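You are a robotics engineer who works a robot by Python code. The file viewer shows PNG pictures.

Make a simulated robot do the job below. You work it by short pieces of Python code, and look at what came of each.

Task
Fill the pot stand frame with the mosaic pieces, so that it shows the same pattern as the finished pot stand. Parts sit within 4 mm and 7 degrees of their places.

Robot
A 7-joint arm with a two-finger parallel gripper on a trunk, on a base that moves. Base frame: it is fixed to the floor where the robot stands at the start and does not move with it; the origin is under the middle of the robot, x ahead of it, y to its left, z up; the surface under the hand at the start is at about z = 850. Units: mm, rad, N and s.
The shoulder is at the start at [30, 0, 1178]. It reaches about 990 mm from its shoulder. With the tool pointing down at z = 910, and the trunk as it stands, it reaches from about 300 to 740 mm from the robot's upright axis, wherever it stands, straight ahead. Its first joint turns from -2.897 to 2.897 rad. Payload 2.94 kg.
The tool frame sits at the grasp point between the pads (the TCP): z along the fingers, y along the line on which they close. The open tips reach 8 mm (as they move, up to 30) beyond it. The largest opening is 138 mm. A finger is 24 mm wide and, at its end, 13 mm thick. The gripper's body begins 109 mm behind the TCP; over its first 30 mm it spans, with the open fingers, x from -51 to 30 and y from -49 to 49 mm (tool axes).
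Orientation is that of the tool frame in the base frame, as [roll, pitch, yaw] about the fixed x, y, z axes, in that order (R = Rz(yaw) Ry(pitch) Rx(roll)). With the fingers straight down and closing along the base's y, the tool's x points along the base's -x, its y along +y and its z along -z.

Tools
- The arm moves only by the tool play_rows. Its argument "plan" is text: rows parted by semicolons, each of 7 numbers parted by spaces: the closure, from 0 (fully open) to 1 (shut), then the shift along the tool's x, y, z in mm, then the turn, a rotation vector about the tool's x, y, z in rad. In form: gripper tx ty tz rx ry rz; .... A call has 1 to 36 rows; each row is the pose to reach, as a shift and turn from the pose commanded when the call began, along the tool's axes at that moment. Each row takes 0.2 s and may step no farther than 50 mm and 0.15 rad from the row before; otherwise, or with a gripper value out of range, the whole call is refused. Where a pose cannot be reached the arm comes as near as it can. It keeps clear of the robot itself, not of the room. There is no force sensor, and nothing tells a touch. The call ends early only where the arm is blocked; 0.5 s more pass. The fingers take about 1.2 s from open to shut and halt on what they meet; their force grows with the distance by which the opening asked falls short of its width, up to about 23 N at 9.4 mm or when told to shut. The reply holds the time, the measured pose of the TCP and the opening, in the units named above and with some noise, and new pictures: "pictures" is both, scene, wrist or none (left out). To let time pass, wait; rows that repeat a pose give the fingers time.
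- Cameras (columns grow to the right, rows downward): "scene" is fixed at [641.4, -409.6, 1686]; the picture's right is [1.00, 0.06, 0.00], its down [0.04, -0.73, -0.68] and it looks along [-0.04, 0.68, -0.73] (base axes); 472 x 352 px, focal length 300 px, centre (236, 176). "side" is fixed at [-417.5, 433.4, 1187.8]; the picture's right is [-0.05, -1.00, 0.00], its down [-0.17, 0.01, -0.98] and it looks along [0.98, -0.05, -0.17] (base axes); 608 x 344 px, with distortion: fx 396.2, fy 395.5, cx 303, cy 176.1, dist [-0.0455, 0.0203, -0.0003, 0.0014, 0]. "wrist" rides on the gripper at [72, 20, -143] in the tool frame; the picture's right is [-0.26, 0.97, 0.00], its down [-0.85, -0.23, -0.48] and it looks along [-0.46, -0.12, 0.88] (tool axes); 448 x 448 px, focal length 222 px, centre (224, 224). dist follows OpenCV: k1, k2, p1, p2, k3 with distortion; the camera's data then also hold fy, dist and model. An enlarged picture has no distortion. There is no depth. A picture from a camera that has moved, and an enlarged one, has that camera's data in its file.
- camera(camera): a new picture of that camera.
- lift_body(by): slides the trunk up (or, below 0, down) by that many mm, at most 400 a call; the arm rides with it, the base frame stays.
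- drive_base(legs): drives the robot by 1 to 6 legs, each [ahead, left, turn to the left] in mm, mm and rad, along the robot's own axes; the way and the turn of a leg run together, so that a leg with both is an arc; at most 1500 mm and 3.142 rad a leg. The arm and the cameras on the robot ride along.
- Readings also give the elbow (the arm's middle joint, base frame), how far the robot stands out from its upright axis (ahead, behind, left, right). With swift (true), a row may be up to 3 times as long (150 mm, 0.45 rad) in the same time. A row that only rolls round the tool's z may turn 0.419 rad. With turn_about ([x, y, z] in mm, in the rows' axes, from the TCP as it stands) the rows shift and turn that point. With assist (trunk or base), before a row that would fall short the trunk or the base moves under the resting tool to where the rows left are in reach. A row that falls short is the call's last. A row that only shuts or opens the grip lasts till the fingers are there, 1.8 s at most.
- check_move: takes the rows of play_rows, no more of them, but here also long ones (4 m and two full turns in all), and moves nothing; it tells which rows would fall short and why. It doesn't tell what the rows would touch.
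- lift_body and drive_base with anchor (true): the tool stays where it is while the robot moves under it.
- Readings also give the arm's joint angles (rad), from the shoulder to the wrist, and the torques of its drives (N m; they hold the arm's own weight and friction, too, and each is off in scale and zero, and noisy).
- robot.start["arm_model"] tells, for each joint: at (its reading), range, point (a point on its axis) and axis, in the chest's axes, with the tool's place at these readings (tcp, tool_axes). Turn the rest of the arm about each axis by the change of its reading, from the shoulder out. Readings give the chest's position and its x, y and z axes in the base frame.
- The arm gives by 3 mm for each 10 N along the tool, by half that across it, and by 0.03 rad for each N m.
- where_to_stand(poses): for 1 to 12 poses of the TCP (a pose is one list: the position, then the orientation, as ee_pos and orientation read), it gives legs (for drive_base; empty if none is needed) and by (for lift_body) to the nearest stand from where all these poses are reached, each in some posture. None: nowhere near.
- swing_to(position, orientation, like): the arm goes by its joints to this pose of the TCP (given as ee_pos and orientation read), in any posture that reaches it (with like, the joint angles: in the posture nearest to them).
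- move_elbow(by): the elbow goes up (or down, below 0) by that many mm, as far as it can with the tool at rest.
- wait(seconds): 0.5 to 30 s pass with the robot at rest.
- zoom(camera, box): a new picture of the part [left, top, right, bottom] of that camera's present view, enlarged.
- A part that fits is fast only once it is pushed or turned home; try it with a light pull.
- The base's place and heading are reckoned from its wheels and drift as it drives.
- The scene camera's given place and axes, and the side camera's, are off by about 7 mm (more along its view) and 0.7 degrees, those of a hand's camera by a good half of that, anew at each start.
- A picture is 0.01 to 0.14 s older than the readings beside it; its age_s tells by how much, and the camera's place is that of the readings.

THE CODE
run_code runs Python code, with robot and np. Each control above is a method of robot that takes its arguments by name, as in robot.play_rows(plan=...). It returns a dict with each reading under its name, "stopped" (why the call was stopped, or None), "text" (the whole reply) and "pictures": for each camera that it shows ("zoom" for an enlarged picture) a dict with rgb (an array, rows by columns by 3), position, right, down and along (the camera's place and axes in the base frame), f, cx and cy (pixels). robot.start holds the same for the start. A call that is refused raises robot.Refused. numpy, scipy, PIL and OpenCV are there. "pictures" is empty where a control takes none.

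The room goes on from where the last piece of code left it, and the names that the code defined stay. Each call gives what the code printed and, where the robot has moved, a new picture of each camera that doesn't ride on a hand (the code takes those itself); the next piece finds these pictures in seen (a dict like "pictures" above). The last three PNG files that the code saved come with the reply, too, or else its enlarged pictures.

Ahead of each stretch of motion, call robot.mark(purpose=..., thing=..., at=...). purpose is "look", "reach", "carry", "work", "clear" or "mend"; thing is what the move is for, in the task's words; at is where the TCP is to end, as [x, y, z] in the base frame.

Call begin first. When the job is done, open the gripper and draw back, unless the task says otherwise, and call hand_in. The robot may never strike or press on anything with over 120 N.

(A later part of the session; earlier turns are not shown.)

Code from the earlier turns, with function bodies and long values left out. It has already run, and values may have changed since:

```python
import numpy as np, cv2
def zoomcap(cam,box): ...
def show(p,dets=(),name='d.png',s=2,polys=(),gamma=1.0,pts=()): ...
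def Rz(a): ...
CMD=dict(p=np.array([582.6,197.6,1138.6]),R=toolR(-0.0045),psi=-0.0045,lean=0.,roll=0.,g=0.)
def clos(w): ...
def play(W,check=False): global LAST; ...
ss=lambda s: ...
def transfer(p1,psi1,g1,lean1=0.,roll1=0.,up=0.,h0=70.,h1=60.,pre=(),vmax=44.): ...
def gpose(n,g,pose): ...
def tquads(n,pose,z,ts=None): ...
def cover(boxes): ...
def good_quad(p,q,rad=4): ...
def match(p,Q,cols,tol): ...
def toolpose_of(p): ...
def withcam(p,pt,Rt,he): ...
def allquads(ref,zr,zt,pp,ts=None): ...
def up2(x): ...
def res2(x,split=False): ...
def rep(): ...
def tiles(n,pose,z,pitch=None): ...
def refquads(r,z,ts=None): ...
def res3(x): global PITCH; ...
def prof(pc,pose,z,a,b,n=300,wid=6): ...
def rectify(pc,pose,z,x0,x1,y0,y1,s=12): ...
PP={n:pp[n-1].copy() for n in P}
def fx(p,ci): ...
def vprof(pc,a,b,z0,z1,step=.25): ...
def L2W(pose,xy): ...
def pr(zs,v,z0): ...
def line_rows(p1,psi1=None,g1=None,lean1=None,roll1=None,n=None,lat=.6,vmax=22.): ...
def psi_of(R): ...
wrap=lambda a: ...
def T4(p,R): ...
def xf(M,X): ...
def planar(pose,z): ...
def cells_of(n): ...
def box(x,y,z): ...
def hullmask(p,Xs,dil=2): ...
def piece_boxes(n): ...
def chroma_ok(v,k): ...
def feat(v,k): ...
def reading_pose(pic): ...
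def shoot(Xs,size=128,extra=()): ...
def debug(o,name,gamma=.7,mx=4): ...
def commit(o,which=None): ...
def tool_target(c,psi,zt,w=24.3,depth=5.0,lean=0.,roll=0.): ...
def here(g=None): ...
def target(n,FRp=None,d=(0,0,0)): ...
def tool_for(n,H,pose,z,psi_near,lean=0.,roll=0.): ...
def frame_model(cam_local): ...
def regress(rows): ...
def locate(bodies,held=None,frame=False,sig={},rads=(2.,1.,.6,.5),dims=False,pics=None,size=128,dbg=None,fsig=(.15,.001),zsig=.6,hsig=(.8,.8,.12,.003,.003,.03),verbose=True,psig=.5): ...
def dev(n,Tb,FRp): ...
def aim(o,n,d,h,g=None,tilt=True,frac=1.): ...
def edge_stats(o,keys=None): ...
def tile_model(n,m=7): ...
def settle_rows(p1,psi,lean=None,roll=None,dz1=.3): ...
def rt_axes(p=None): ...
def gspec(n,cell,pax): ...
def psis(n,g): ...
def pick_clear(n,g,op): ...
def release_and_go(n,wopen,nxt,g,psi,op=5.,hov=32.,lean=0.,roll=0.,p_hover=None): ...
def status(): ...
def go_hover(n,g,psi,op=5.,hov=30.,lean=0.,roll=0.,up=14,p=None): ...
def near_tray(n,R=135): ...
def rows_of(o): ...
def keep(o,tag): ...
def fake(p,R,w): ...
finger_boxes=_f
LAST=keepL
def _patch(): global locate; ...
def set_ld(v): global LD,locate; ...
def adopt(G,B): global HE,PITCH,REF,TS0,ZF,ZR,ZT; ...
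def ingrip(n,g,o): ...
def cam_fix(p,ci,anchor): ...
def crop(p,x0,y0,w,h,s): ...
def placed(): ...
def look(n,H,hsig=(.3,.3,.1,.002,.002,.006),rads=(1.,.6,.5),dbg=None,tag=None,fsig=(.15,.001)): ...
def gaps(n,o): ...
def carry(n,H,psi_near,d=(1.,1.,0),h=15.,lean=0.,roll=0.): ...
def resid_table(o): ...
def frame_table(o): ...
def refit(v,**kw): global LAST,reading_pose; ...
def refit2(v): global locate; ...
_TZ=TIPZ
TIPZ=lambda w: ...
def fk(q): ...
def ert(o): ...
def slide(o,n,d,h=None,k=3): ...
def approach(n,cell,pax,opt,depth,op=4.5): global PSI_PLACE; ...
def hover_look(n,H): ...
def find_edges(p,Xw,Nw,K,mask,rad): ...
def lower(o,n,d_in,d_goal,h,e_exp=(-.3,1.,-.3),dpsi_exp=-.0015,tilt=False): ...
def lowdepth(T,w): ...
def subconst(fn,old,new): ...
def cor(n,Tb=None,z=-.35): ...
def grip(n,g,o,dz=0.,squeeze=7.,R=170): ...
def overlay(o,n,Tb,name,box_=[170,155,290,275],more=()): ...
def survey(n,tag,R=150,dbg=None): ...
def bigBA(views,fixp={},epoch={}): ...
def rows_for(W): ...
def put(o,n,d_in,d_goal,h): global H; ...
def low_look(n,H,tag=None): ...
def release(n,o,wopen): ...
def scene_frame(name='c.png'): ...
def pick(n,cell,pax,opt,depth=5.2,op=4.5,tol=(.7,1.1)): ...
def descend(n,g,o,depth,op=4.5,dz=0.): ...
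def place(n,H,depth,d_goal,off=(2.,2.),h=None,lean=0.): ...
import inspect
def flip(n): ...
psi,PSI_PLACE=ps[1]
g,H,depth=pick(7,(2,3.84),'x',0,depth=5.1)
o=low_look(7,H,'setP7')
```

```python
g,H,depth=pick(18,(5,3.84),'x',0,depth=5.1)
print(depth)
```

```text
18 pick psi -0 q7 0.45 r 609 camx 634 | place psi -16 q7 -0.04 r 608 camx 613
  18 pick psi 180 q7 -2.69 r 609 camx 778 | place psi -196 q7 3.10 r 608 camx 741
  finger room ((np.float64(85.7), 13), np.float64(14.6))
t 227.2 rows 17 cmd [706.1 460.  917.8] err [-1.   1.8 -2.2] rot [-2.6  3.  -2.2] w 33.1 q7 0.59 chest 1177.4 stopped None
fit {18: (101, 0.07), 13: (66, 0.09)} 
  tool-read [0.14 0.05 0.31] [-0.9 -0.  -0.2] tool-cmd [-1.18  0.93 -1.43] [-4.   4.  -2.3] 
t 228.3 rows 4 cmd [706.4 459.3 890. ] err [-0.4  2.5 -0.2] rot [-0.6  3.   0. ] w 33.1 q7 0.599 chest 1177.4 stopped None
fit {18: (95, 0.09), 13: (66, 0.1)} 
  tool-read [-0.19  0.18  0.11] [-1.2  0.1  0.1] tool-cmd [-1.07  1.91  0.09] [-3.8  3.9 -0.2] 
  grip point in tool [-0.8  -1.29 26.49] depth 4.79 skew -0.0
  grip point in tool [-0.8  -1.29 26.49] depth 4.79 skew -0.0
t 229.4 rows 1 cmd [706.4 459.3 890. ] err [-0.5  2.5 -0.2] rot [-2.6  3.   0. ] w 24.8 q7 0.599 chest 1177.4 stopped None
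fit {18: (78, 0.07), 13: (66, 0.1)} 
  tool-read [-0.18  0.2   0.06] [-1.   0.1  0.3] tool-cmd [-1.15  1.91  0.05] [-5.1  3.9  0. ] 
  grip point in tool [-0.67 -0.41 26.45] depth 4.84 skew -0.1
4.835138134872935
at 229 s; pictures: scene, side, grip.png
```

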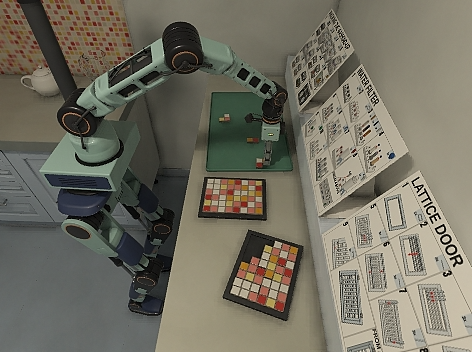

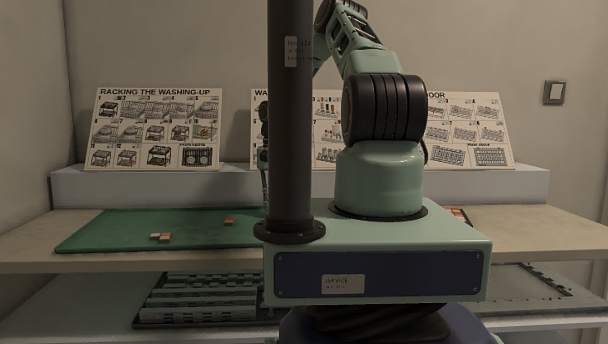

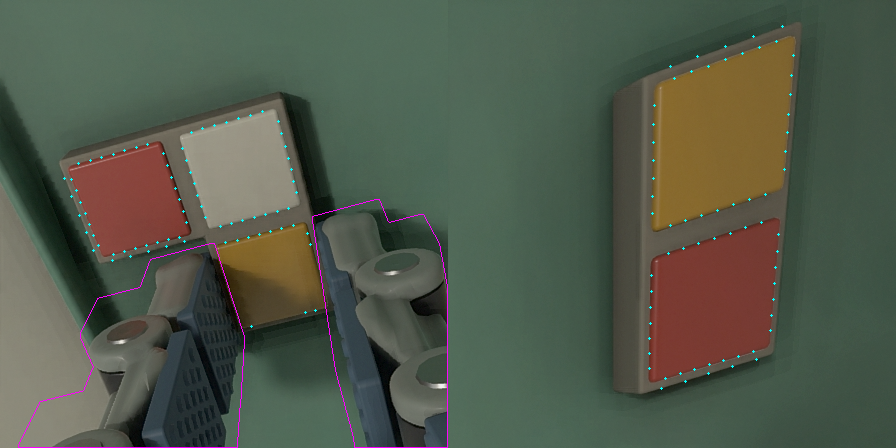

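```python
o=place(18,H,depth,(-1.2,-0.9,0),off=(3.4,2.2),h=6.1)
```

```text
t 232.9 rows 15 cmd [675.4  51.  908.3] err [-1.8 -0.1 -1.1] rot [-2.9 -4.4 -0.5] w 24.8 q7 0.096 chest 1177.9 stopped None
fit {2: (47, 0.02), 5: (74, 0.05), 7: (203, 0.12), 8: (82, 0.04), 16: (103, 0.04), 17: (66, 0.04), 'h': (274, 0.06), 'f': (282, 0.03), 3: (110, 0.1), 10: (50, 0.09), 11: (4, 0.03), 12: (53, 0.05), 14: (166, 0.07), 1: (149, 0.09), 4: (5, 0.03)} 
  tool-read [-0.21  1.33 -0.19] [-1.7  1.5  0.5] tool-cmd [-3.07  0.76 -0.83] [-4.8 -1.8  1. ] ('held d', [0.014, 0.021, -0.022, 0.003, -0.002, 0.001])
  placed: 1:(-1.0,-2.0,0.1) 2:(1.2,-1.3,-0.1) 3:(-1.8,-0.7,-0.1) 4:(-0.6,-0.8,-0.4) 5:(0.5,-1.1,0.2) 7:(-0.3,-1.9,0.6) 8:(1.5,-1.9,0.2) 9:(-0.8,-1.6,0.2) 10:(-1.1,-1.1,0.8) 11:(-1.1,-0.9,0.1) 12:(0.1,-0.8,-0.0) 14:(-1.4,-0.6,-0.0) 15:(-0.9,-0.5,0.3) 16:(0.8,-1.4,-0.4) 17:(-0.8,-1.2,0.5) frame [699.371   2.333   1.293]
  HELD 18: dx 1.78 dy 4.94 turn 0.14 h [13.57 13.8  13.47]  gaps {'+y:rim': -3.79, '-x:5': 2.32, '-y:8': 7.87, '-x:7': 3.06, '-y:5': 6.99}
  err r,t,z [-3.12 -0.53 -0.83]
t 234.7 rows 7 cmd [677.9  46.4 900.5] err [-1.5  1.   0.8] rot [-2.9 -4.4 -0.5] w 24.8 q7 0.089 chest 1177.9 stopped None
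fit {2: (26, 0.04), 5: (54, 0.03), 7: (190, 0.12), 8: (35, 0.04), 16: (47, 0.05), 17: (56, 0.04), 'h': (205, 0.06), 'f': (335, 0.03), 3: (67, 0.14), 10: (56, 0.12), 11: (7, 0.01), 12: (35, 0.05), 14: (151, 0.1), 1: (126, 0.11), 4: (4, 0.04)} 
  tool-read [-0.23  0.18 -0.53] [-2.1  2.3  0.1] tool-cmd [-1.15  1.03  0.09] [-5.2 -2.   1.1] ('held d', [-0.01, -0.026, 0.012, 0.0, -0.0, -0.0])
  placed: 1:(-0.9,-2.1,0.1) 2:(1.3,-1.4,-0.1) 3:(-1.7,-0.7,-0.1) 4:(-0.6,-0.8,-0.4) 5:(-0.6,-1.2,0.3) 7:(-0.8,-1.9,0.3) 8:(1.6,-1.9,0.2) 9:(-0.8,-1.7,0.2) 10:(-1.1,-1.1,1.0) 11:(-1.1,-0.9,0.1) 12:(0.1,-0.8,-0.0) 14:(-1.4,-0.6,-0.0) 15:(-1.0,-0.5,0.3) 16:(0.9,-1.5,-0.4) 17:(-0.8,-1.3,0.6) frame [699.389   2.38    1.293]
  HELD 18: dx -1.28 dy -0.45 turn 0.15 h [6.76 7.   6.66]  gaps {'+y:rim': 1.61, '-x:5': 0.32, '-y:8': 2.48, '-x:7': 0.49, '-y:5': 1.6}
  err r,t,z [-1.47  0.47  0.09] torques [-0.26, -20.29, 2.6, -5.12, 0.24, 0.16, 0.09]
at 235 s; pictures: scene, side, a.png, b.png
```

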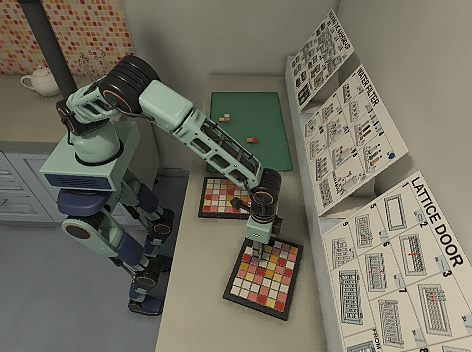

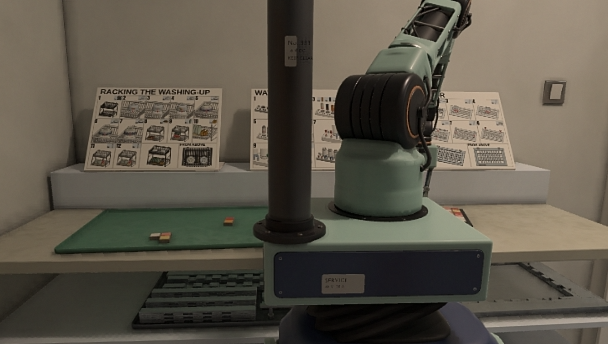

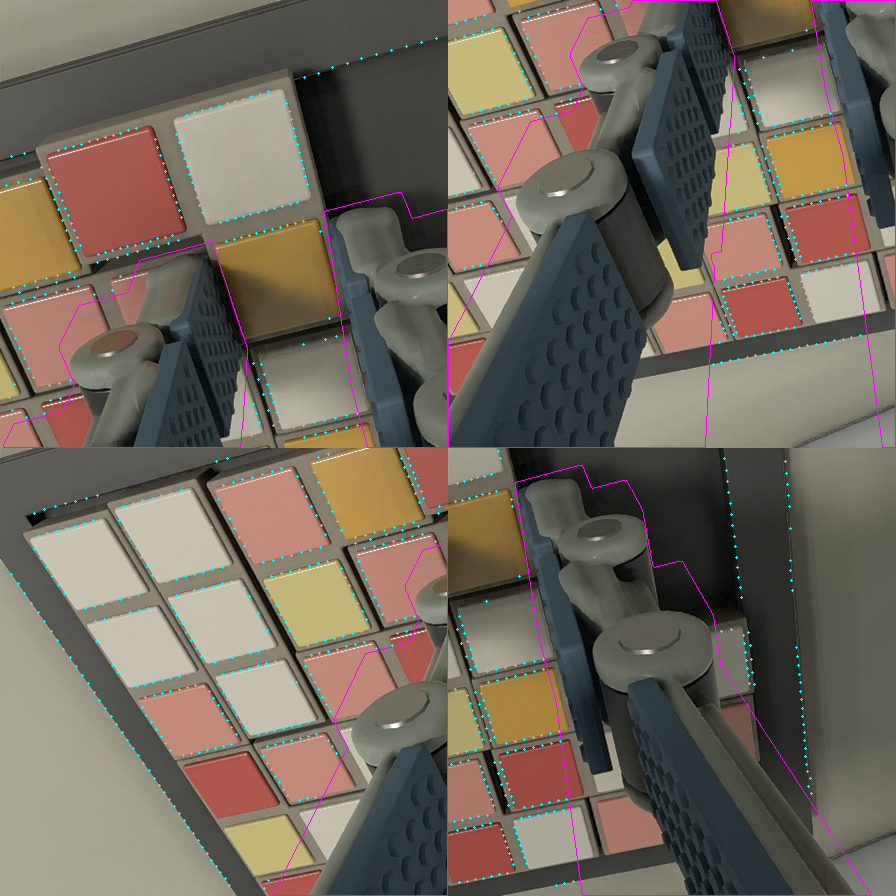

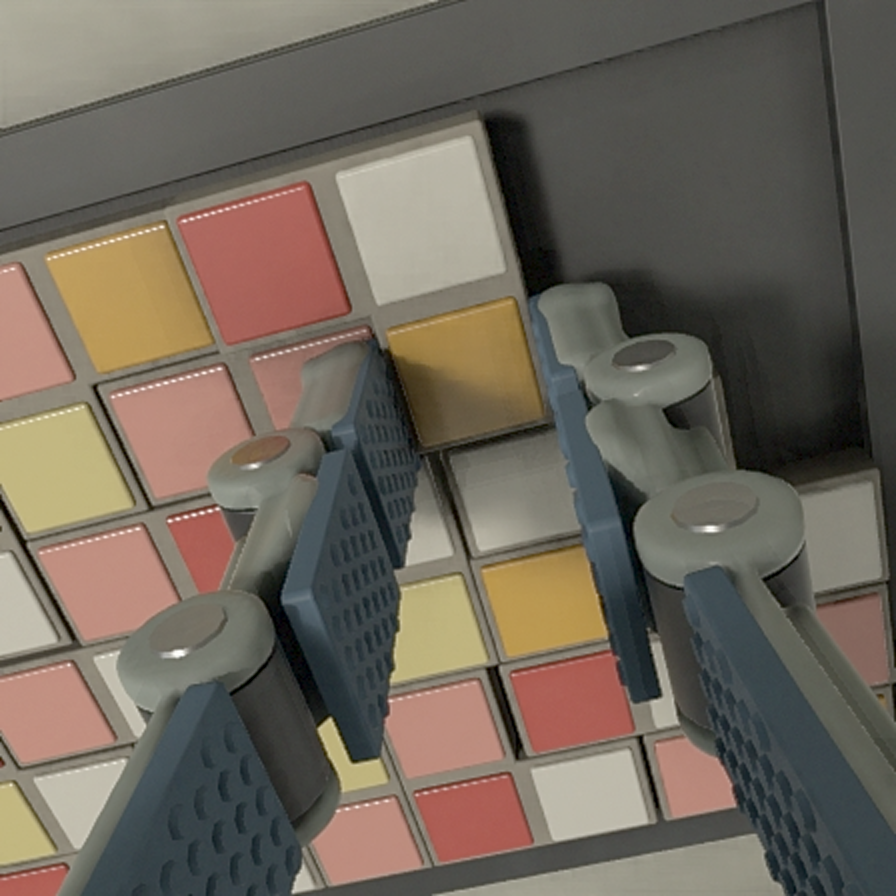

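```python
o2=release(18,o,30)
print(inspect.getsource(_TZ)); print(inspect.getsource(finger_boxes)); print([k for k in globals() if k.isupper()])
```

```text
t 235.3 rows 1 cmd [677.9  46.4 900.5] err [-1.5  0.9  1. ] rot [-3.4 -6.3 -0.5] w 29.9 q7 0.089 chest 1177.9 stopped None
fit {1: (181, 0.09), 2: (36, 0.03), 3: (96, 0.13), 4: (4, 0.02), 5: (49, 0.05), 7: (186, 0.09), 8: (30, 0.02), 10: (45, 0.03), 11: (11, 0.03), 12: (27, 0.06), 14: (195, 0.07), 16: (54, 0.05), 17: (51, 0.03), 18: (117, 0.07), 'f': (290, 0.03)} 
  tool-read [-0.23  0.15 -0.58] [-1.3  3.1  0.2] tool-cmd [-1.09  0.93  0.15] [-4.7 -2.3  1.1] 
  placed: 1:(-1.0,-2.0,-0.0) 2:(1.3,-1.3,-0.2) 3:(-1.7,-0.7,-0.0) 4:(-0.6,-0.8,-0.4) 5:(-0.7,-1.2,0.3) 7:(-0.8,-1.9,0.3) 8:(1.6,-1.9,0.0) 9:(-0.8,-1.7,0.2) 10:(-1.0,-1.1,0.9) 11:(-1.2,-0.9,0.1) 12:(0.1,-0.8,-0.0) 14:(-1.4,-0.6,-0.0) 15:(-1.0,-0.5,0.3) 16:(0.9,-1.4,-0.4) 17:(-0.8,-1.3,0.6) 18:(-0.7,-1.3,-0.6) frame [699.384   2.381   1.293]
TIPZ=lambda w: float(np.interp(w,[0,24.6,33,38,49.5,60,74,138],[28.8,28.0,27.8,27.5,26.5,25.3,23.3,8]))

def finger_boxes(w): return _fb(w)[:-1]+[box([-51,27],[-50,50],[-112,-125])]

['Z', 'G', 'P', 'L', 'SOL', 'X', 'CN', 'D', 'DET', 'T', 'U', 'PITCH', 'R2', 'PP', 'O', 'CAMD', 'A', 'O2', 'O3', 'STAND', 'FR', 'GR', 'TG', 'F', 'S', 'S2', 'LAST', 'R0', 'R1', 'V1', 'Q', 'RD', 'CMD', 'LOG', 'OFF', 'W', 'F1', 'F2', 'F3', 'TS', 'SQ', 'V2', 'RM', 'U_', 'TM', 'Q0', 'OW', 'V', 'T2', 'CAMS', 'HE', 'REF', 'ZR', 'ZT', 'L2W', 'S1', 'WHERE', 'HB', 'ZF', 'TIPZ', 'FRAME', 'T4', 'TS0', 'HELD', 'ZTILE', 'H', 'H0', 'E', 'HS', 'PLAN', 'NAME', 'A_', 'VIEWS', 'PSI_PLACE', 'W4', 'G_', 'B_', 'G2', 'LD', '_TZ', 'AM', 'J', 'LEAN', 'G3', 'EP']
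at 235 s; pictures: scene, side, rel.png
```

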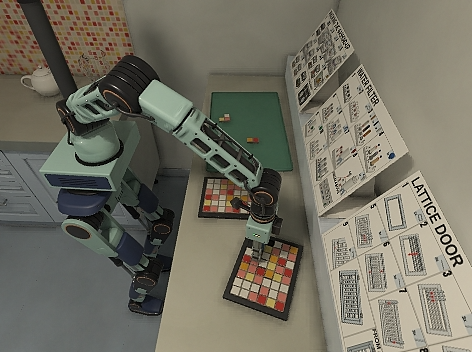

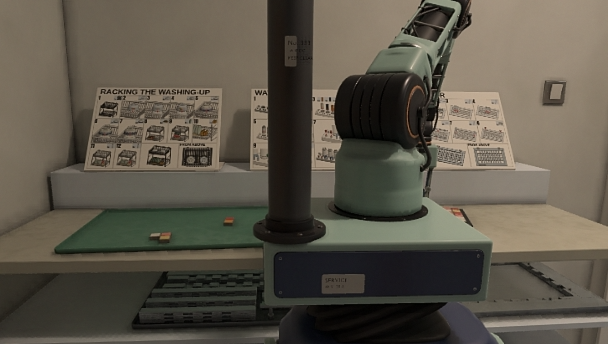

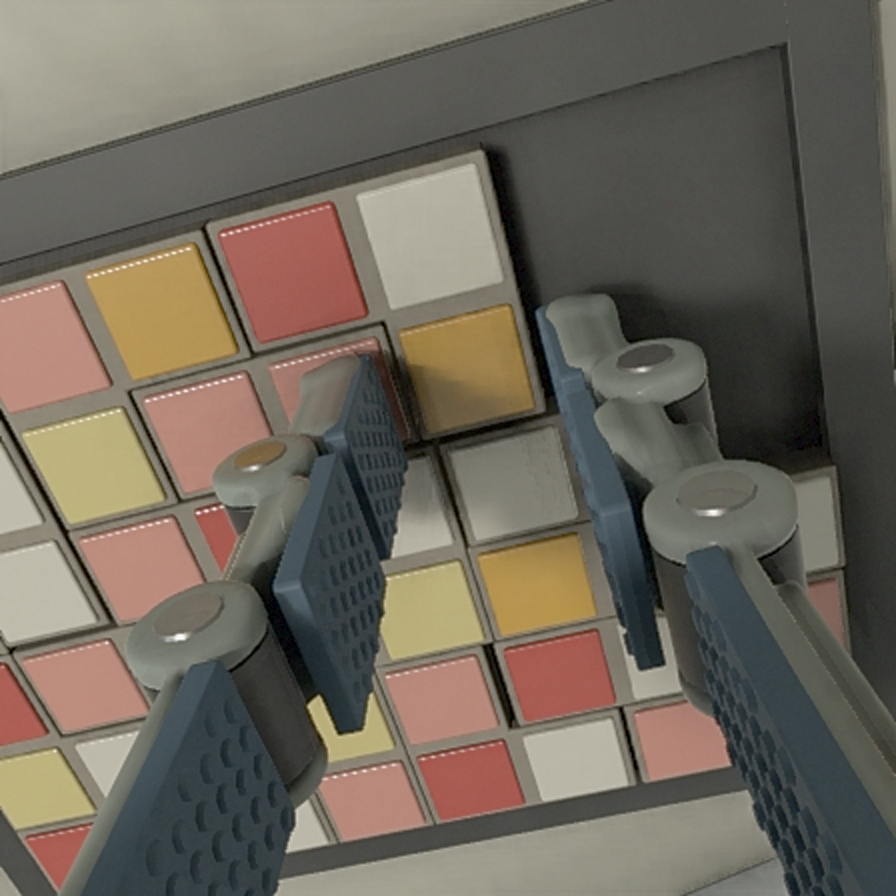

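```python
g,H,depth=pick(6,(7.16,5),'y',0,depth=5.0)
print(depth)
```

```text
6 pick psi 10 q7 0.85 r 571 camx 423 | place psi -106 q7 1.62 r 574 camx 703
  6 pick psi 190 q7 -2.30 r 571 camx 572 | place psi 74 q7 -1.52 r 574 camx 625
  finger room ((np.float64(114.3), 13), np.float64(34.5))
t 240.2 rows 22 cmd [497.6 721.8 917.8] err [-1.2  1.3 -1.5] rot [-1.2 -2.2 -4.6] w 32.8 q7 1.077 chest 1178.2 stopped None
fit {6: (66, 0.05)} 
  tool-read [-0.01 -0.03 -0.28] [-0.1  0.2  0. ] tool-cmd [-1.49  0.62 -1.66] [-1.4 -1.1 -3. ] 
t 241.3 rows 4 cmd [498.4 721.3 890.1] err [-0.1  0.3 -1.1] rot [ 0.9 -1.9 -2.7] w 32.8 q7 1.084 chest 1178.2 stopped None
fit {6: (61, 0.06)} 
  tool-read [ 0.02 -0.06  0.06] [-0.1  0.1 -0. ] tool-cmd [-0.83 -0.19 -0.57] [ 0.2 -1.6 -0.6] 
  grip point in tool [-0.13  1.12 25.97] depth 5.32 skew 0.0
  grip point in tool [-0.13  1.12 25.97] depth 5.32 skew 0.0
t 241.9 rows 1 cmd [498.4 721.3 890.1] err [ 0.   0.4 -1. ] rot [ 0.9 -1.9 -2.7] w 24.7 q7 1.086 chest 1178.2 stopped None
fit {6: (37, 0.06)} 
  tool-read [-0.01 -0.03 -0.16] [ 0.   0.1 -0.1] tool-cmd [-0.79 -0.06 -0.73] [ 0.2 -1.8 -0.7] 
  grip point in tool [-0.14 -0.12 25.8 ] depth 5.48 skew 0.3
5.481768161843124
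at 242 s; pictures: scene, side, grip.png
```

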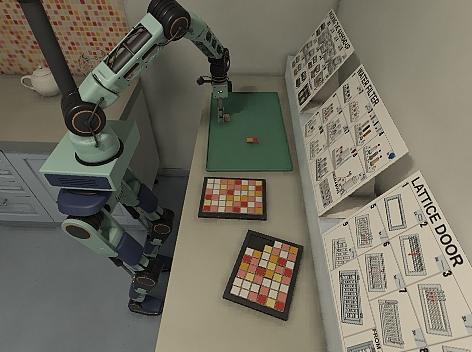

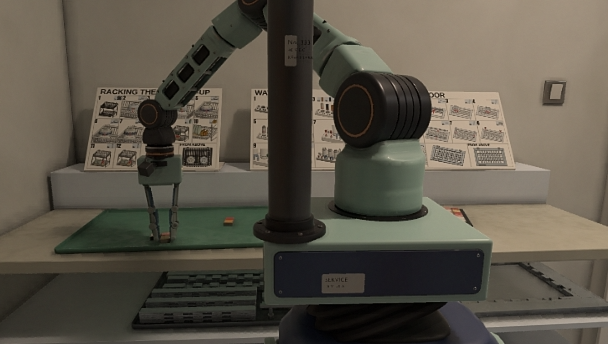

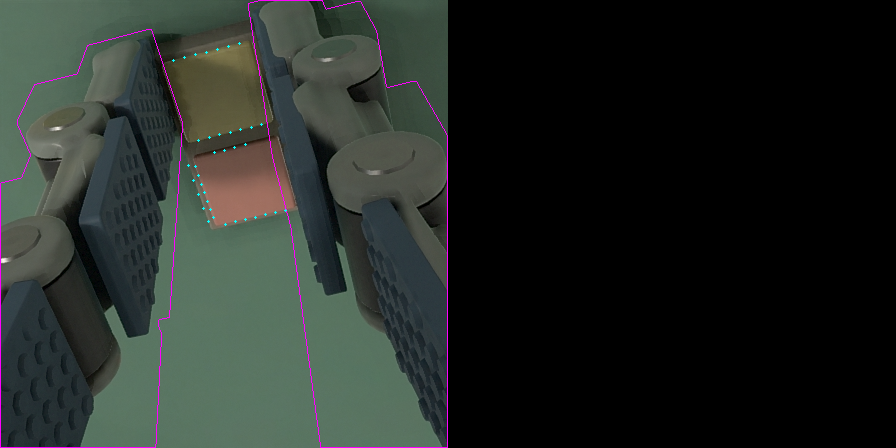

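```python
o=place(6,H,depth,(-0.8,-0.7,0),off=(2.2,1.0),h=6.1)
```

```text
t 246.6 rows 21 cmd [663.8 109.9 907.5] err [ 0.1  0.8 -1.5] rot [ 2.8 -4.6 -0.2] w 24.7 q7 1.543 chest 1178.1 stopped None
fit {7: (82, 0.06), 8: (109, 0.13), 18: (91, 0.07), 'h': (76, 0.06), 'f': (260, 0.04), 2: (164, 0.05), 3: (156, 0.06), 10: (28, 0.17), 11: (117, 0.06), 12: (203, 0.13), 14: (24, 0.1), 16: (324, 0.15), 15: (109, 0.16)} 
  tool-read [-0.35 -0.59  0.35] [-1.8  1.5 -0.7] tool-cmd [-0.27  0.43 -1.17] [-0.2 -2.4 -0.6] ('held d', [0.111, 0.038, -0.016, -0.0, 0.001, -0.001])
  placed: 1:(-1.2,-2.0,-0.0) 2:(1.3,-1.2,-0.3) 3:(-1.8,-0.7,-0.2) 4:(-0.8,-0.7,-0.4) 5:(-0.8,-1.1,0.3) 7:(-1.1,-1.9,0.2) 8:(1.4,-1.8,0.0) 9:(-1.0,-1.6,0.2) 10:(-1.1,-1.1,0.8) 11:(-1.1,-0.7,0.2) 12:(-0.0,-0.9,-0.1) 14:(-1.6,-0.5,-0.0) 15:(-1.1,-0.5,0.3) 16:(0.6,-1.3,-0.3) 17:(-1.0,-1.2,0.6) 18:(-0.9,-1.4,-0.6) frame [699.483   2.516   1.293]
  HELD 6: dx 1.17 dy 1.14 turn -0.11 h [13.29 13.38 13.34]  gaps {'-x:18': 2.91, '+y:rim': 0.03, '+x:rim': 0.16, '-y:8': 3.93}
  err r,t,z [-0.4   0.32 -1.17]
t 248.1 rows 7 cmd [664.6 107.2 899.7] err [-0.5  0.8 -1.4] rot [ 0.8 -0.8 -0.1] w 24.7 q7 1.536 chest 1178.0 stopped None
fit {7: (73, 0.05), 8: (112, 0.13), 18: (113, 0.05), 'h': (88, 0.06), 'f': (231, 0.03), 2: (154, 0.05), 3: (135, 0.07), 10: (24, 0.13), 11: (109, 0.05), 12: (195, 0.12), 14: (24, 0.08), 16: (292, 0.13), 15: (109, 0.15)} 
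  tool-read [-0.12 -0.53  0.5 ] [-0.5  0.  -1.4] tool-cmd [-0.57  0.82 -0.46] [ 0.5 -1.2 -1.5] ('held d', [-0.004, -0.003, -0.009, -0.0, 0.0, 0.0])
  placed: 1:(-1.2,-2.0,-0.0) 2:(1.4,-1.3,-0.3) 3:(-1.7,-0.7,-0.1) 4:(-0.8,-0.7,-0.4) 5:(-0.8,-1.1,0.3) 7:(-1.1,-1.9,0.2) 8:(1.4,-1.9,0.0) 9:(-1.0,-1.6,0.2) 10:(-1.1,-1.1,0.8) 11:(-1.0,-0.8,0.2) 12:(0.0,-1.0,-0.1) 14:(-1.6,-0.5,-0.0) 15:(-1.1,-0.5,0.3) 16:(0.7,-1.4,-0.3) 17:(-1.0,-1.2,0.6) 18:(-1.1,-1.4,-0.5) frame [699.462   2.531   1.293]
  HELD 6: dx -0.89 dy -0.08 turn -0.01 h [6.18 6.29 6.2 ]  gaps {'-x:18': 1.0, '+y:rim': 1.29, '+x:rim': 2.26, '-y:8': 2.78}
  err r,t,z [-0.8   0.59 -0.46] torques [-1.01, -18.99, -0.74, -5.01, 0.21, 0.06, 0.19]
at 248 s; pictures: scene, side, a.png, b.png
```

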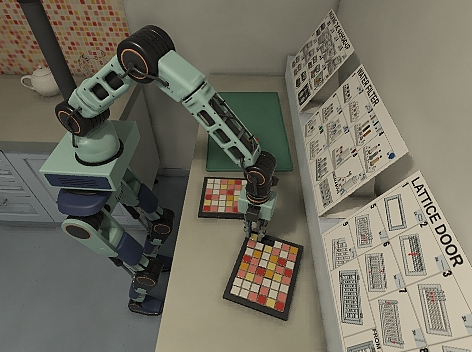

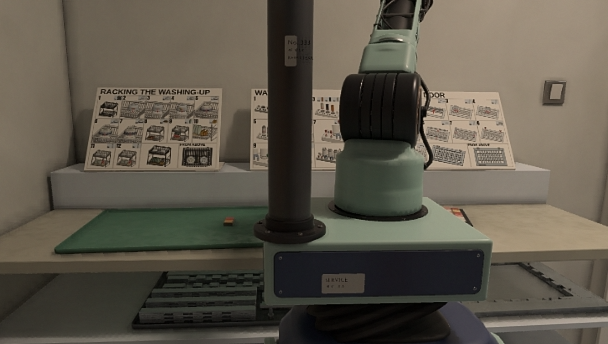

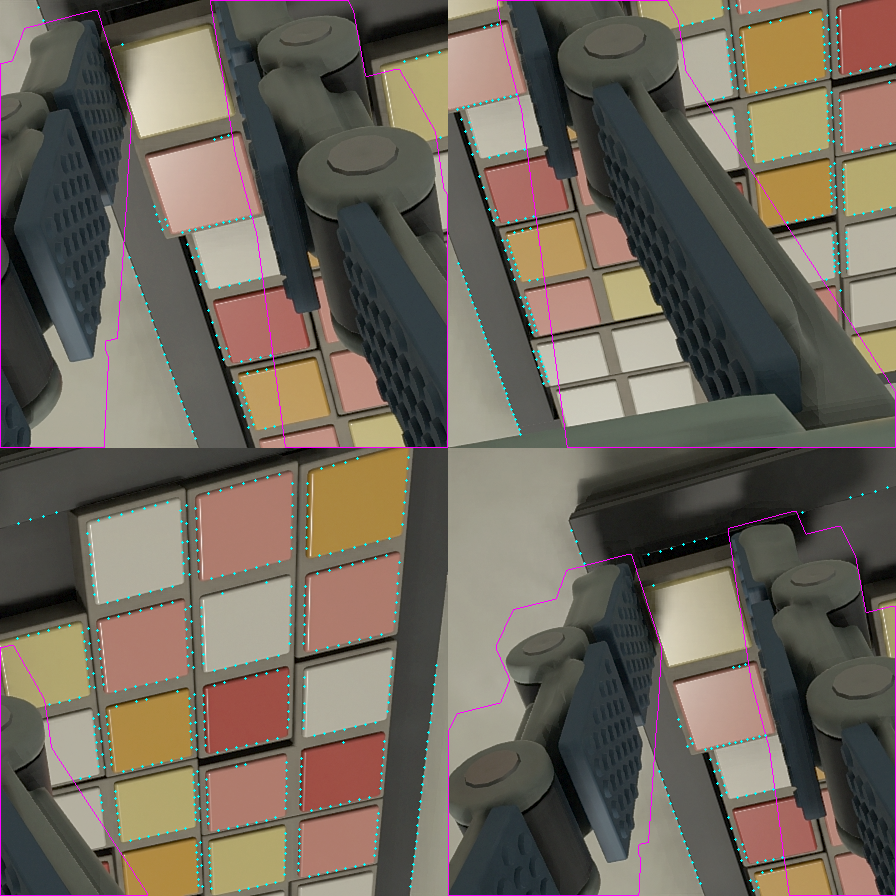

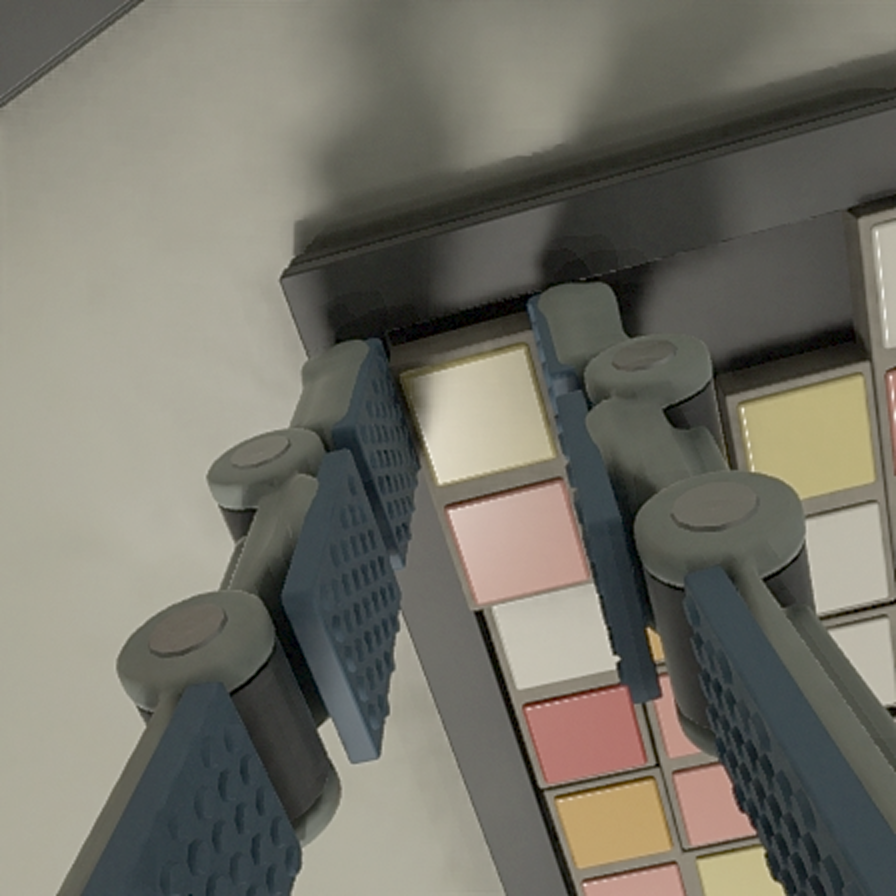

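```python
p1,psi,_,_=aim(o,6,np.array([-0.9,-0.3,0]),1.6,tilt=False)
p2,psi2,_,_=aim(o,6,np.array([-0.9,1.1,0]),1.4,tilt=False)
W=settle_rows(p1,psi)+[(p1+(p2-p1)*f,psi,0.,0.,CMD['g']) for f in (.6,1.)]
play(W)
o=low_look(6,H,'setP6')
```

```text
t 249.6 rows 6 cmd [663.5 107.5 895. ] err [0.4 1.6 0.8] rot [ 1.3 -6.2 -2.2] w 24.7 q7 1.536 chest 1178.0 stopped None
fit {7: (68, 0.05), 8: (77, 0.14), 18: (93, 0.06), 'h': (78, 0.07), 'f': (208, 0.02), 2: (108, 0.05), 3: (134, 0.08), 10: (26, 0.17), 11: (85, 0.05), 12: (154, 0.11), 14: (24, 0.08), 16: (216, 0.16), 15: (105, 0.17)} 
  tool-read [-0.08 -1.04  0.16] [-1.5  2.3 -0.1] tool-cmd [0.19 1.02 0.62] [-0.2 -4.1 -1.8] ('held d', [-0.024, 0.004, -0.005, -0.0, 0.0, -0.0])
  placed: 1:(-1.2,-2.0,-0.0) 2:(1.5,-1.3,-0.3) 3:(-1.6,-0.7,-0.2) 4:(-0.8,-0.7,-0.4) 5:(-0.9,-1.1,0.3) 7:(-0.9,-1.9,0.2) 8:(1.5,-1.8,0.0) 9:(-1.0,-1.6,0.2) 10:(-1.1,-1.1,0.7) 11:(-1.0,-0.8,0.3) 12:(0.1,-1.0,-0.1) 14:(-1.6,-0.5,-0.0) 15:(-1.1,-0.5,0.3) 16:(0.7,-1.4,-0.2) 17:(-1.0,-1.2,0.6) 18:(-1.0,-1.4,-0.4) frame [699.47    2.554   1.293]
  HELD 6: dx -0.51 dy 0.35 turn -0.03 h [2.49 2.6  2.59]  gaps {'-x:18': 1.39, '+y:rim': 0.85, '+x:rim': 1.86, '-y:8': 3.18}
  err r,t,z [-0.15  1.03  0.62] torques [-0.47, -19.12, -0.7, -3.99, 0.17, 0.39, 0.05]
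at 250 s; pictures: scene, side, b.png
```

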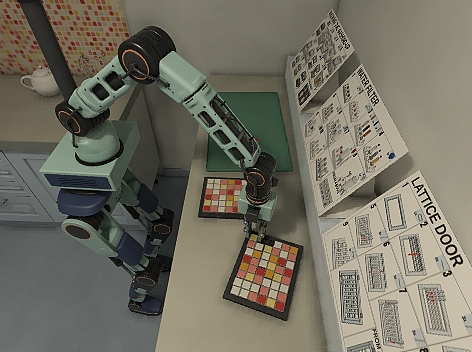

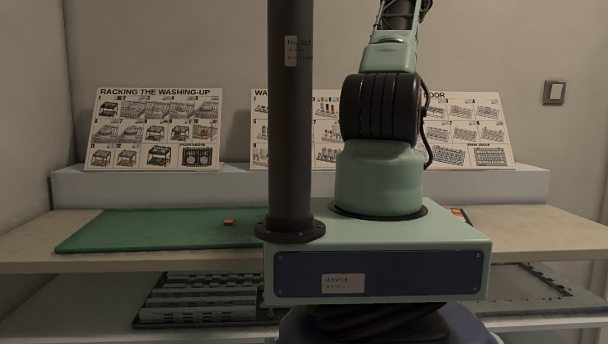

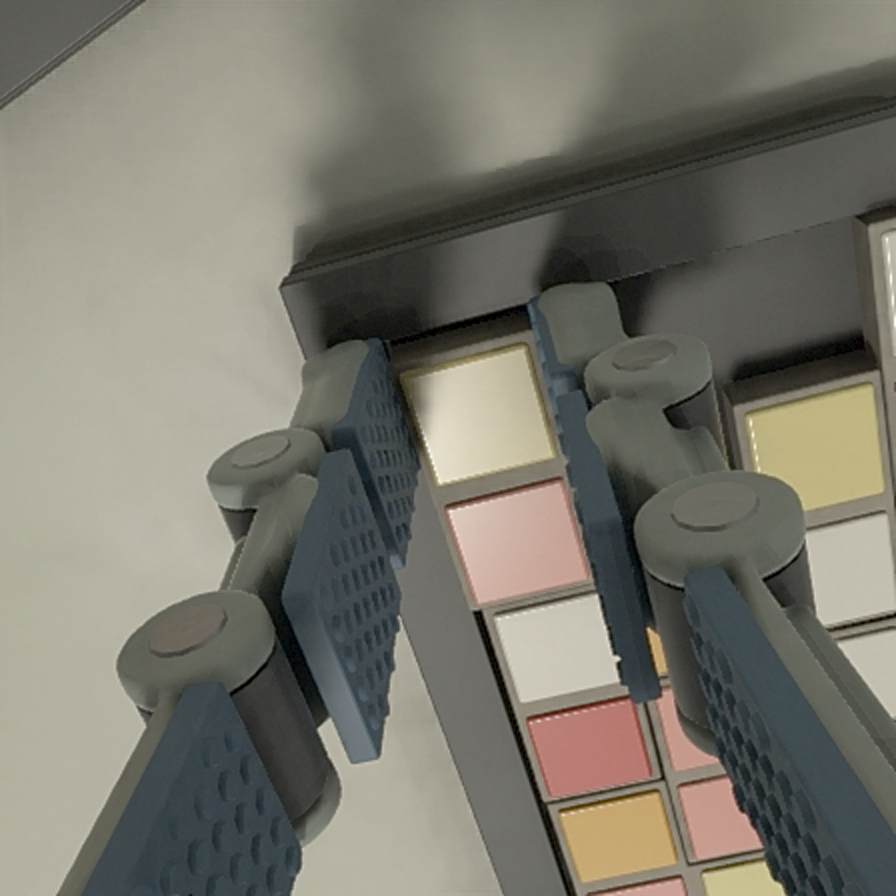

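```python
o2=release(6,o,30)
```

```text
t 250.2 rows 1 cmd [663.5 107.5 895. ] err [-0.9  1.1  1.4] rot [-0.9  4.  -2.2] w 29.9 q7 1.539 chest 1178.1 stopped None
fit {2: (123, 0.05), 3: (144, 0.07), 6: (26, 0.05), 7: (60, 0.05), 8: (74, 0.15), 10: (24, 0.12), 11: (91, 0.06), 12: (210, 0.12), 14: (24, 0.07), 16: (272, 0.12), 18: (72, 0.07), 'f': (198, 0.03), 15: (123, 0.16)} 
  tool-read [ 0.   -0.5  -0.29] [ 0.3  1.7 -0.4] tool-cmd [-1.14  0.91  0.51] [-0.4  5.  -2.8] 
  placed: 1:(-1.2,-2.0,-0.0) 2:(1.5,-1.3,-0.3) 3:(-1.6,-0.7,-0.1) 4:(-0.9,-0.8,-0.4) 5:(-0.9,-1.2,0.3) 6:(-1.3,0.5,-0.1) 7:(-1.0,-1.9,0.2) 8:(1.5,-1.9,0.0) 9:(-1.0,-1.6,0.2) 10:(-1.2,-1.1,0.7) 11:(-1.0,-0.8,0.3) 12:(0.1,-1.0,-0.1) 14:(-1.6,-0.6,-0.0) 15:(-1.1,-0.5,0.3) 16:(0.8,-1.4,-0.3) 17:(-1.1,-1.2,0.6) 18:(-1.0,-1.4,-0.4) frame [699.475   2.603   1.293]
at 250 s; pictures: scene, side, rel.png
```

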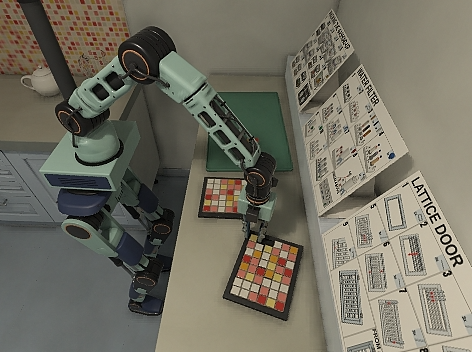

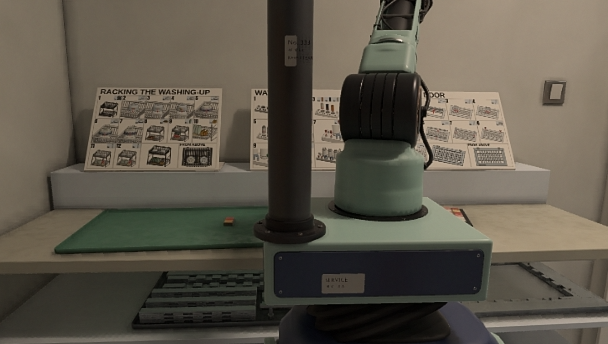

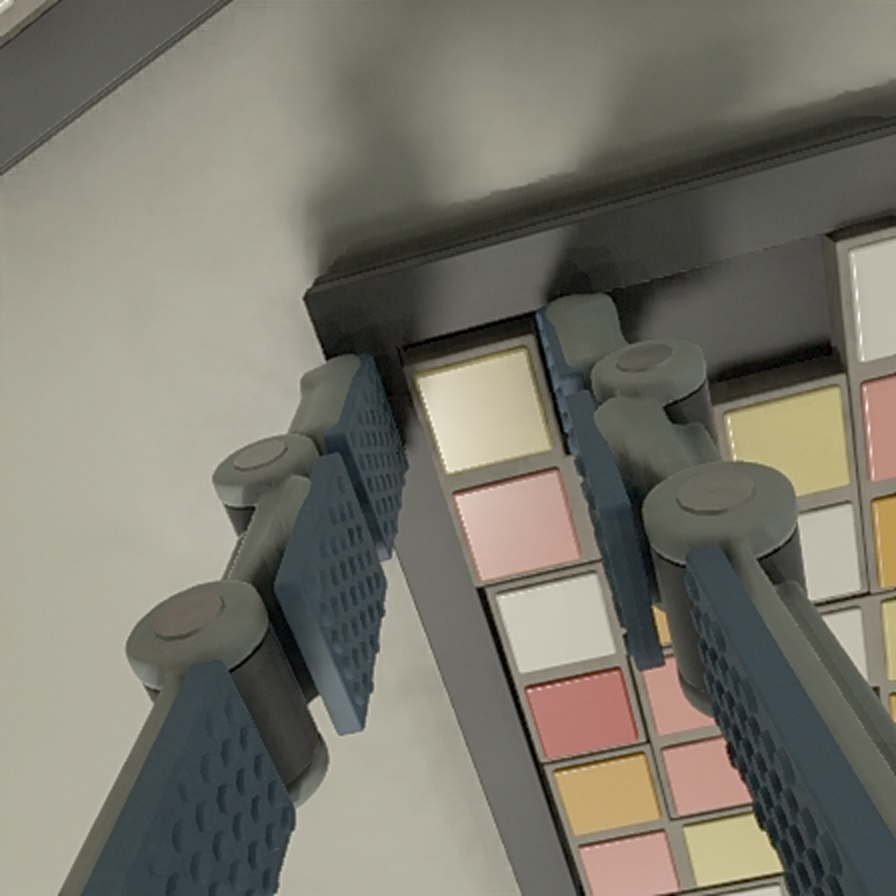

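```python
g,H,depth=pick(13,(7,3.5),'y',0,depth=4.4,tol=(.5,.9))
print(depth)
```

```text
13 pick psi -89 q7 2.23 r 603 camx 666 | place psi 74 q7 -1.52 r 612 camx 660
  13 pick psi 91 q7 -0.91 r 603 camx 629 | place psi -106 q7 1.62 r 612 camx 738
  finger room (None, np.float64(102.2))
t 254.1 rows 17 cmd [647.2 586.1 916.3] err [-0.7 -0.6  0.8] rot [-6.   1.5 -0.3] w 58.6 q7 2.164 chest 1178.4 stopped None
fit {13: (51, 0.05)} 
  tool-read [ 0.07 -0.14  0.17] [-0.2 -0.   0. ] tool-cmd [-0.46  0.42  0.24] [-5.   1.9 -0.7] 
t 255.2 rows 4 cmd [647.4 586.1 888.9] err [-0.7  0.9  0.8] rot [-4.  -0.7 -1.1] w 58.6 q7 2.166 chest 1178.4 stopped None
fit {13: (22, 0.12)} 
  tool-read [0.01 0.04 0.26] [-0.  0.  0.] tool-cmd [-0.34  1.14  0.38] [-2.8  0.  -1. ] 
Traceback (most recent call last):
  File "code128", line 1, in <module>
    g,H,depth=pick(13,(7,3.5),'y',0,depth=4.4,tol=(.5,.9))
              ~~~~^^^^^^^^^^^^^^^^^^^^^^^^^^^^^^^^^^^^^^^^
  File "code80", line 16, in pick
    g,o=approach(n,cell,pax,opt,depth,op); H=np.linalg.inv(o['T'])@o['B'][n]; c=xf(H,np.r_[g['c'],0][None])[0]; d=TIPZ(g['w'])-c[2]
        ~~~~~~~~^^^^^^^^^^^^^^^^^^^^^^^^^
  File "code55", line 24, in approach
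    o=survey(n,'low%d'%n,R=170); ingrip(n,g,o); return g,o
  File "code70", line 4, in survey
    assert o['st'].get(n,(0,9))[0]>30 and o['st'][n][1]<.25, 'piece not found where expected'
           ^^^^^^^^^^^^^^^^^^^^^^^^^^^^^^^^^^^^^^^^^^^^^^^^
AssertionError: piece not found where expected
at 255 s; pictures: scene, side, 1280_zoom.png, 1283_zoom.png
```

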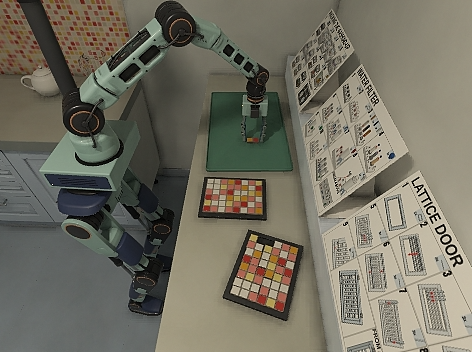

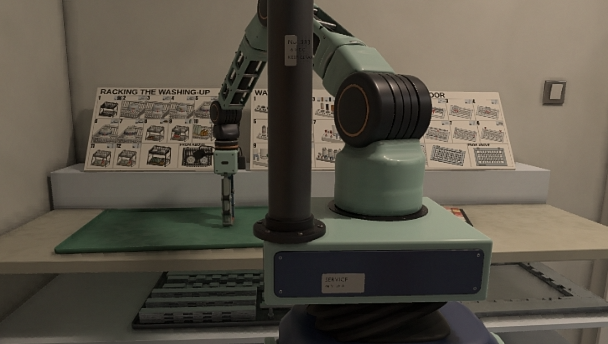

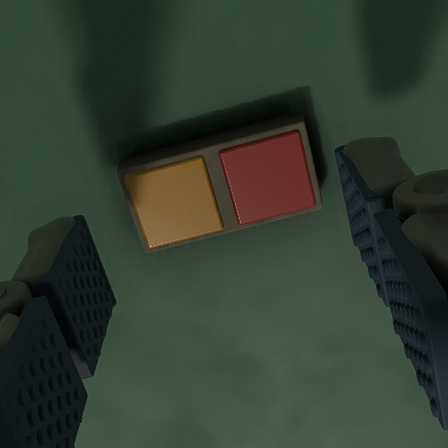

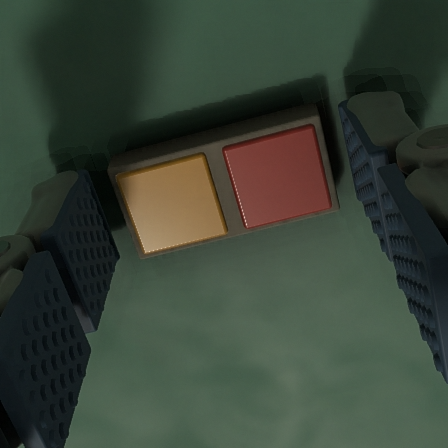

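```python
g=gspec(13,(7,3.5),'y')
for k in range(2):
    o=locate([13],sig={13:(1.,.02)},rads=(2.5,2,1.2,.8,.6,.5),dbg='a.png'); ingrip(13,g,o); print(o['poses'][13],PP[13])
print(PSI_PLACE)
```

```text
fit {13: (23, 0.12)} 
  tool-read [0.   0.06 0.27] [-0.  0.  0.] tool-cmd [-0.34  1.16  0.39] [-2.8  0.  -1. ] 
  grip point in tool [-0.72 -0.13 25.73] depth 4.04 skew -0.1
[634.29340508 586.20974969   0.01890507] [634.31002283 586.43246167   0.02227211]
fit {13: (24, 0.12)} 
  tool-read [0.   0.06 0.28] [-0.  0.  0.] tool-cmd [-0.34  1.16  0.4 ] [-2.8  0.  -1. ] 
  grip point in tool [-0.73 -0.13 25.74] depth 4.04 skew -0.1
[634.29216998 586.20671888   0.01892906] [634.31002283 586.43246167   0.02227211]
1.29268696615883
at 255 s; pictures: a.png
```

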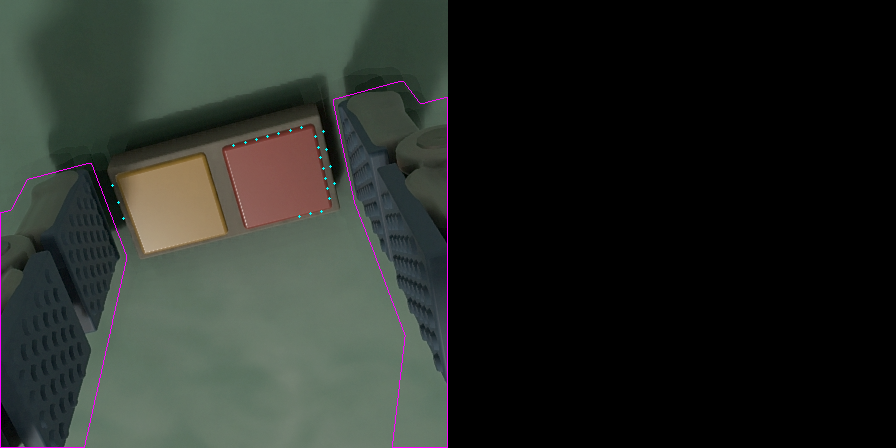

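```python
H,c,og=grip(13,g,o,dz=-0.6)
depth=TIPZ(g['w'])-c[2]; print(depth,LAST['joint torques'])
F1=zoomcap('wrist',[160,150,280,270]); show(F1,name='b.png',gamma=.6)
```

```text
grip point in tool [-0.73 -0.13 25.74] depth 4.04 skew -0.1
t 255.9 rows 2 cmd [647.4 586.1 888.3] err [0.7 1.1 0.1] rot [-4.  -0.7 -1.1] w 49.6 q7 2.166 chest 1178.4 stopped None
fit {13: (15, 0.06)} 
  tool-read [-0.12 -0.02  0.03] [-0.   0.1  0.2] tool-cmd [0.37 1.23 0.16] [-3.8 -0.3 -1.1] 
  grip point in tool [-0.8  -0.24 24.9 ] depth 4.87 skew -0.5
4.8689352904955925 [-1.05, -20.46, -0.44, -4.9, 0.16, -0.07, 0.21]
at 256 s; pictures: scene, side, grip.png, b.png
```

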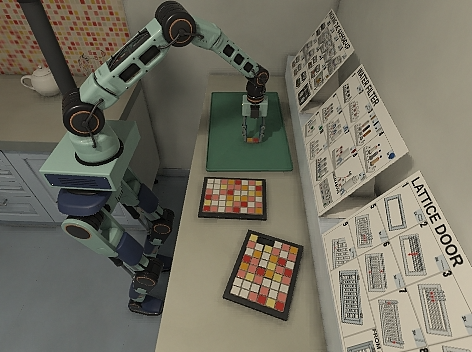

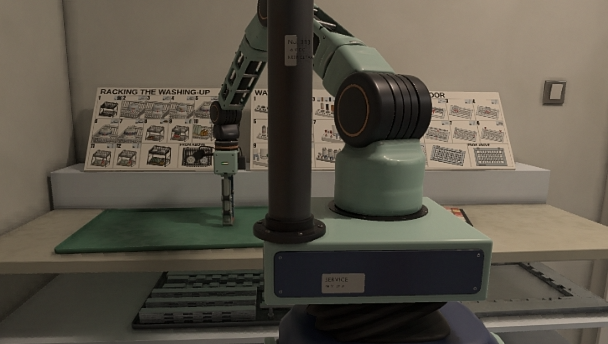

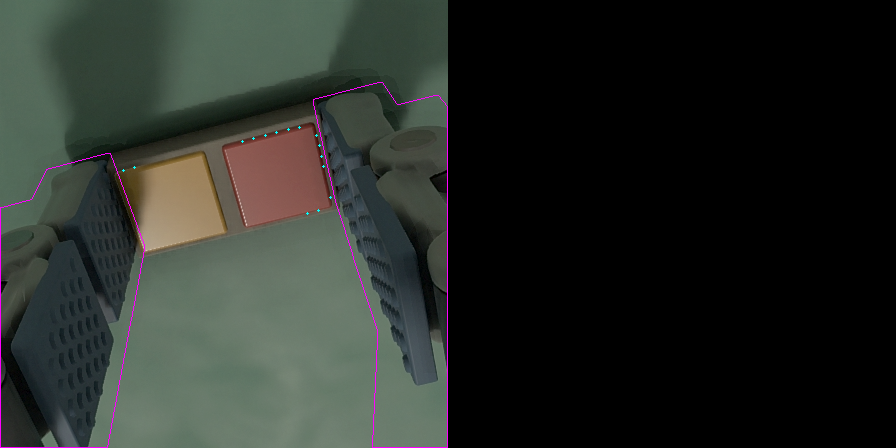

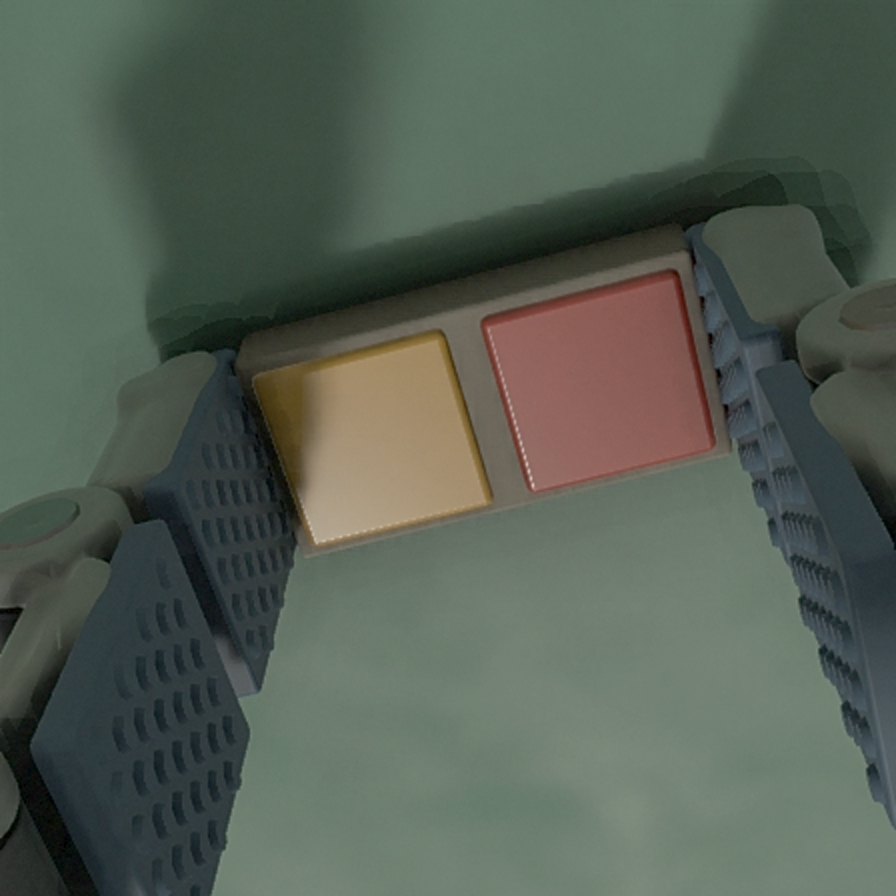

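```python
H[:3,:3]=Rz(0)@H[:3,:3]
carry(13,H,PSI_PLACE,d=np.array([3.2,-0.1,0]),h=14.)
o=look(13,H,hsig=(.6,.6,.35,.004,.004,.012),rads=(2,1,.6,.5),dbg='a.png',tag='hovP13',fsig=(.3,.002)); print('  err r,t,z',ert(o),LAST['joint torques'])
cc=xf(o['held'],np.r_[g['c'],0][None])[0]; print(cc, TIPZ(g['w'])-cc[2])
F1=zoomcap('wrist',[130,125,310,305]); show(F1,name='b.png',gamma=.6)
```

```text
t 261.5 rows 26 cmd [700.   96.8 906.1] err [-2.7  1.8  2.3] rot [-5.9  1.   1.8] w 49.6 q7 -1.187 chest 1177.8 stopped None
fit {6: (219, 0.05), 8: (190, 0.03), 16: (118, 0.04), 'h': (148, 0.05), 2: (173, 0.08), 3: (192, 0.07), 12: (134, 0.04), 15: (122, 0.04), 18: (297, 0.05), 'f': (184, 0.02), 5: (145, 0.05), 17: (68, 0.07), 4: (63, 0.06), 10: (48, 0.04), 11: (185, 0.1), 7: (43, 0.06)} 
  tool-read [-0.45  0.7  -0.02] [-0.7  1.4 -0.2] tool-cmd [-2.58  2.1   1.95] [-7.3  1.8  1.4] ('held d', [0.122, 0.252, 0.349, -0.003, -0.0, 0.006])
  placed: 1:(-1.2,-1.9,-0.0) 2:(1.2,-1.2,-0.2) 3:(-1.8,-0.7,-0.2) 4:(-0.7,-0.6,-0.3) 5:(-0.8,-1.3,0.1) 6:(-1.5,0.6,0.1) 7:(-0.8,-1.9,0.1) 8:(1.4,-1.8,0.1) 9:(-1.1,-1.5,0.2) 10:(-1.1,-1.1,0.7) 11:(-1.2,-0.7,0.2) 12:(-0.1,-0.9,-0.1) 14:(-1.7,-0.5,-0.0) 15:(-1.2,-0.5,0.2) 16:(0.6,-1.3,-0.3) 17:(-0.8,-1.3,0.4) 18:(-1.1,-1.4,-0.3) frame [699.561   2.587   1.293]
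  HELD 13: dx 3.99 dy 3.15 turn 0.44 h [16.3  16.29]  gaps {'-x:8': 3.64, '+x:rim': -2.82, '-y:16': 5.4, '-x:6': 6.25, '+y:6': -1.59}
  err r,t,z [-3.12  1.16  1.95] [-1.56, -19.72, 4.5, -4.15, 0.07, -0.02, 0.19]
[-0.46421991 -0.11979805 24.5490542 ] 5.2221055484161525
at 262 s; pictures: scene, side, a.png, b.png
```

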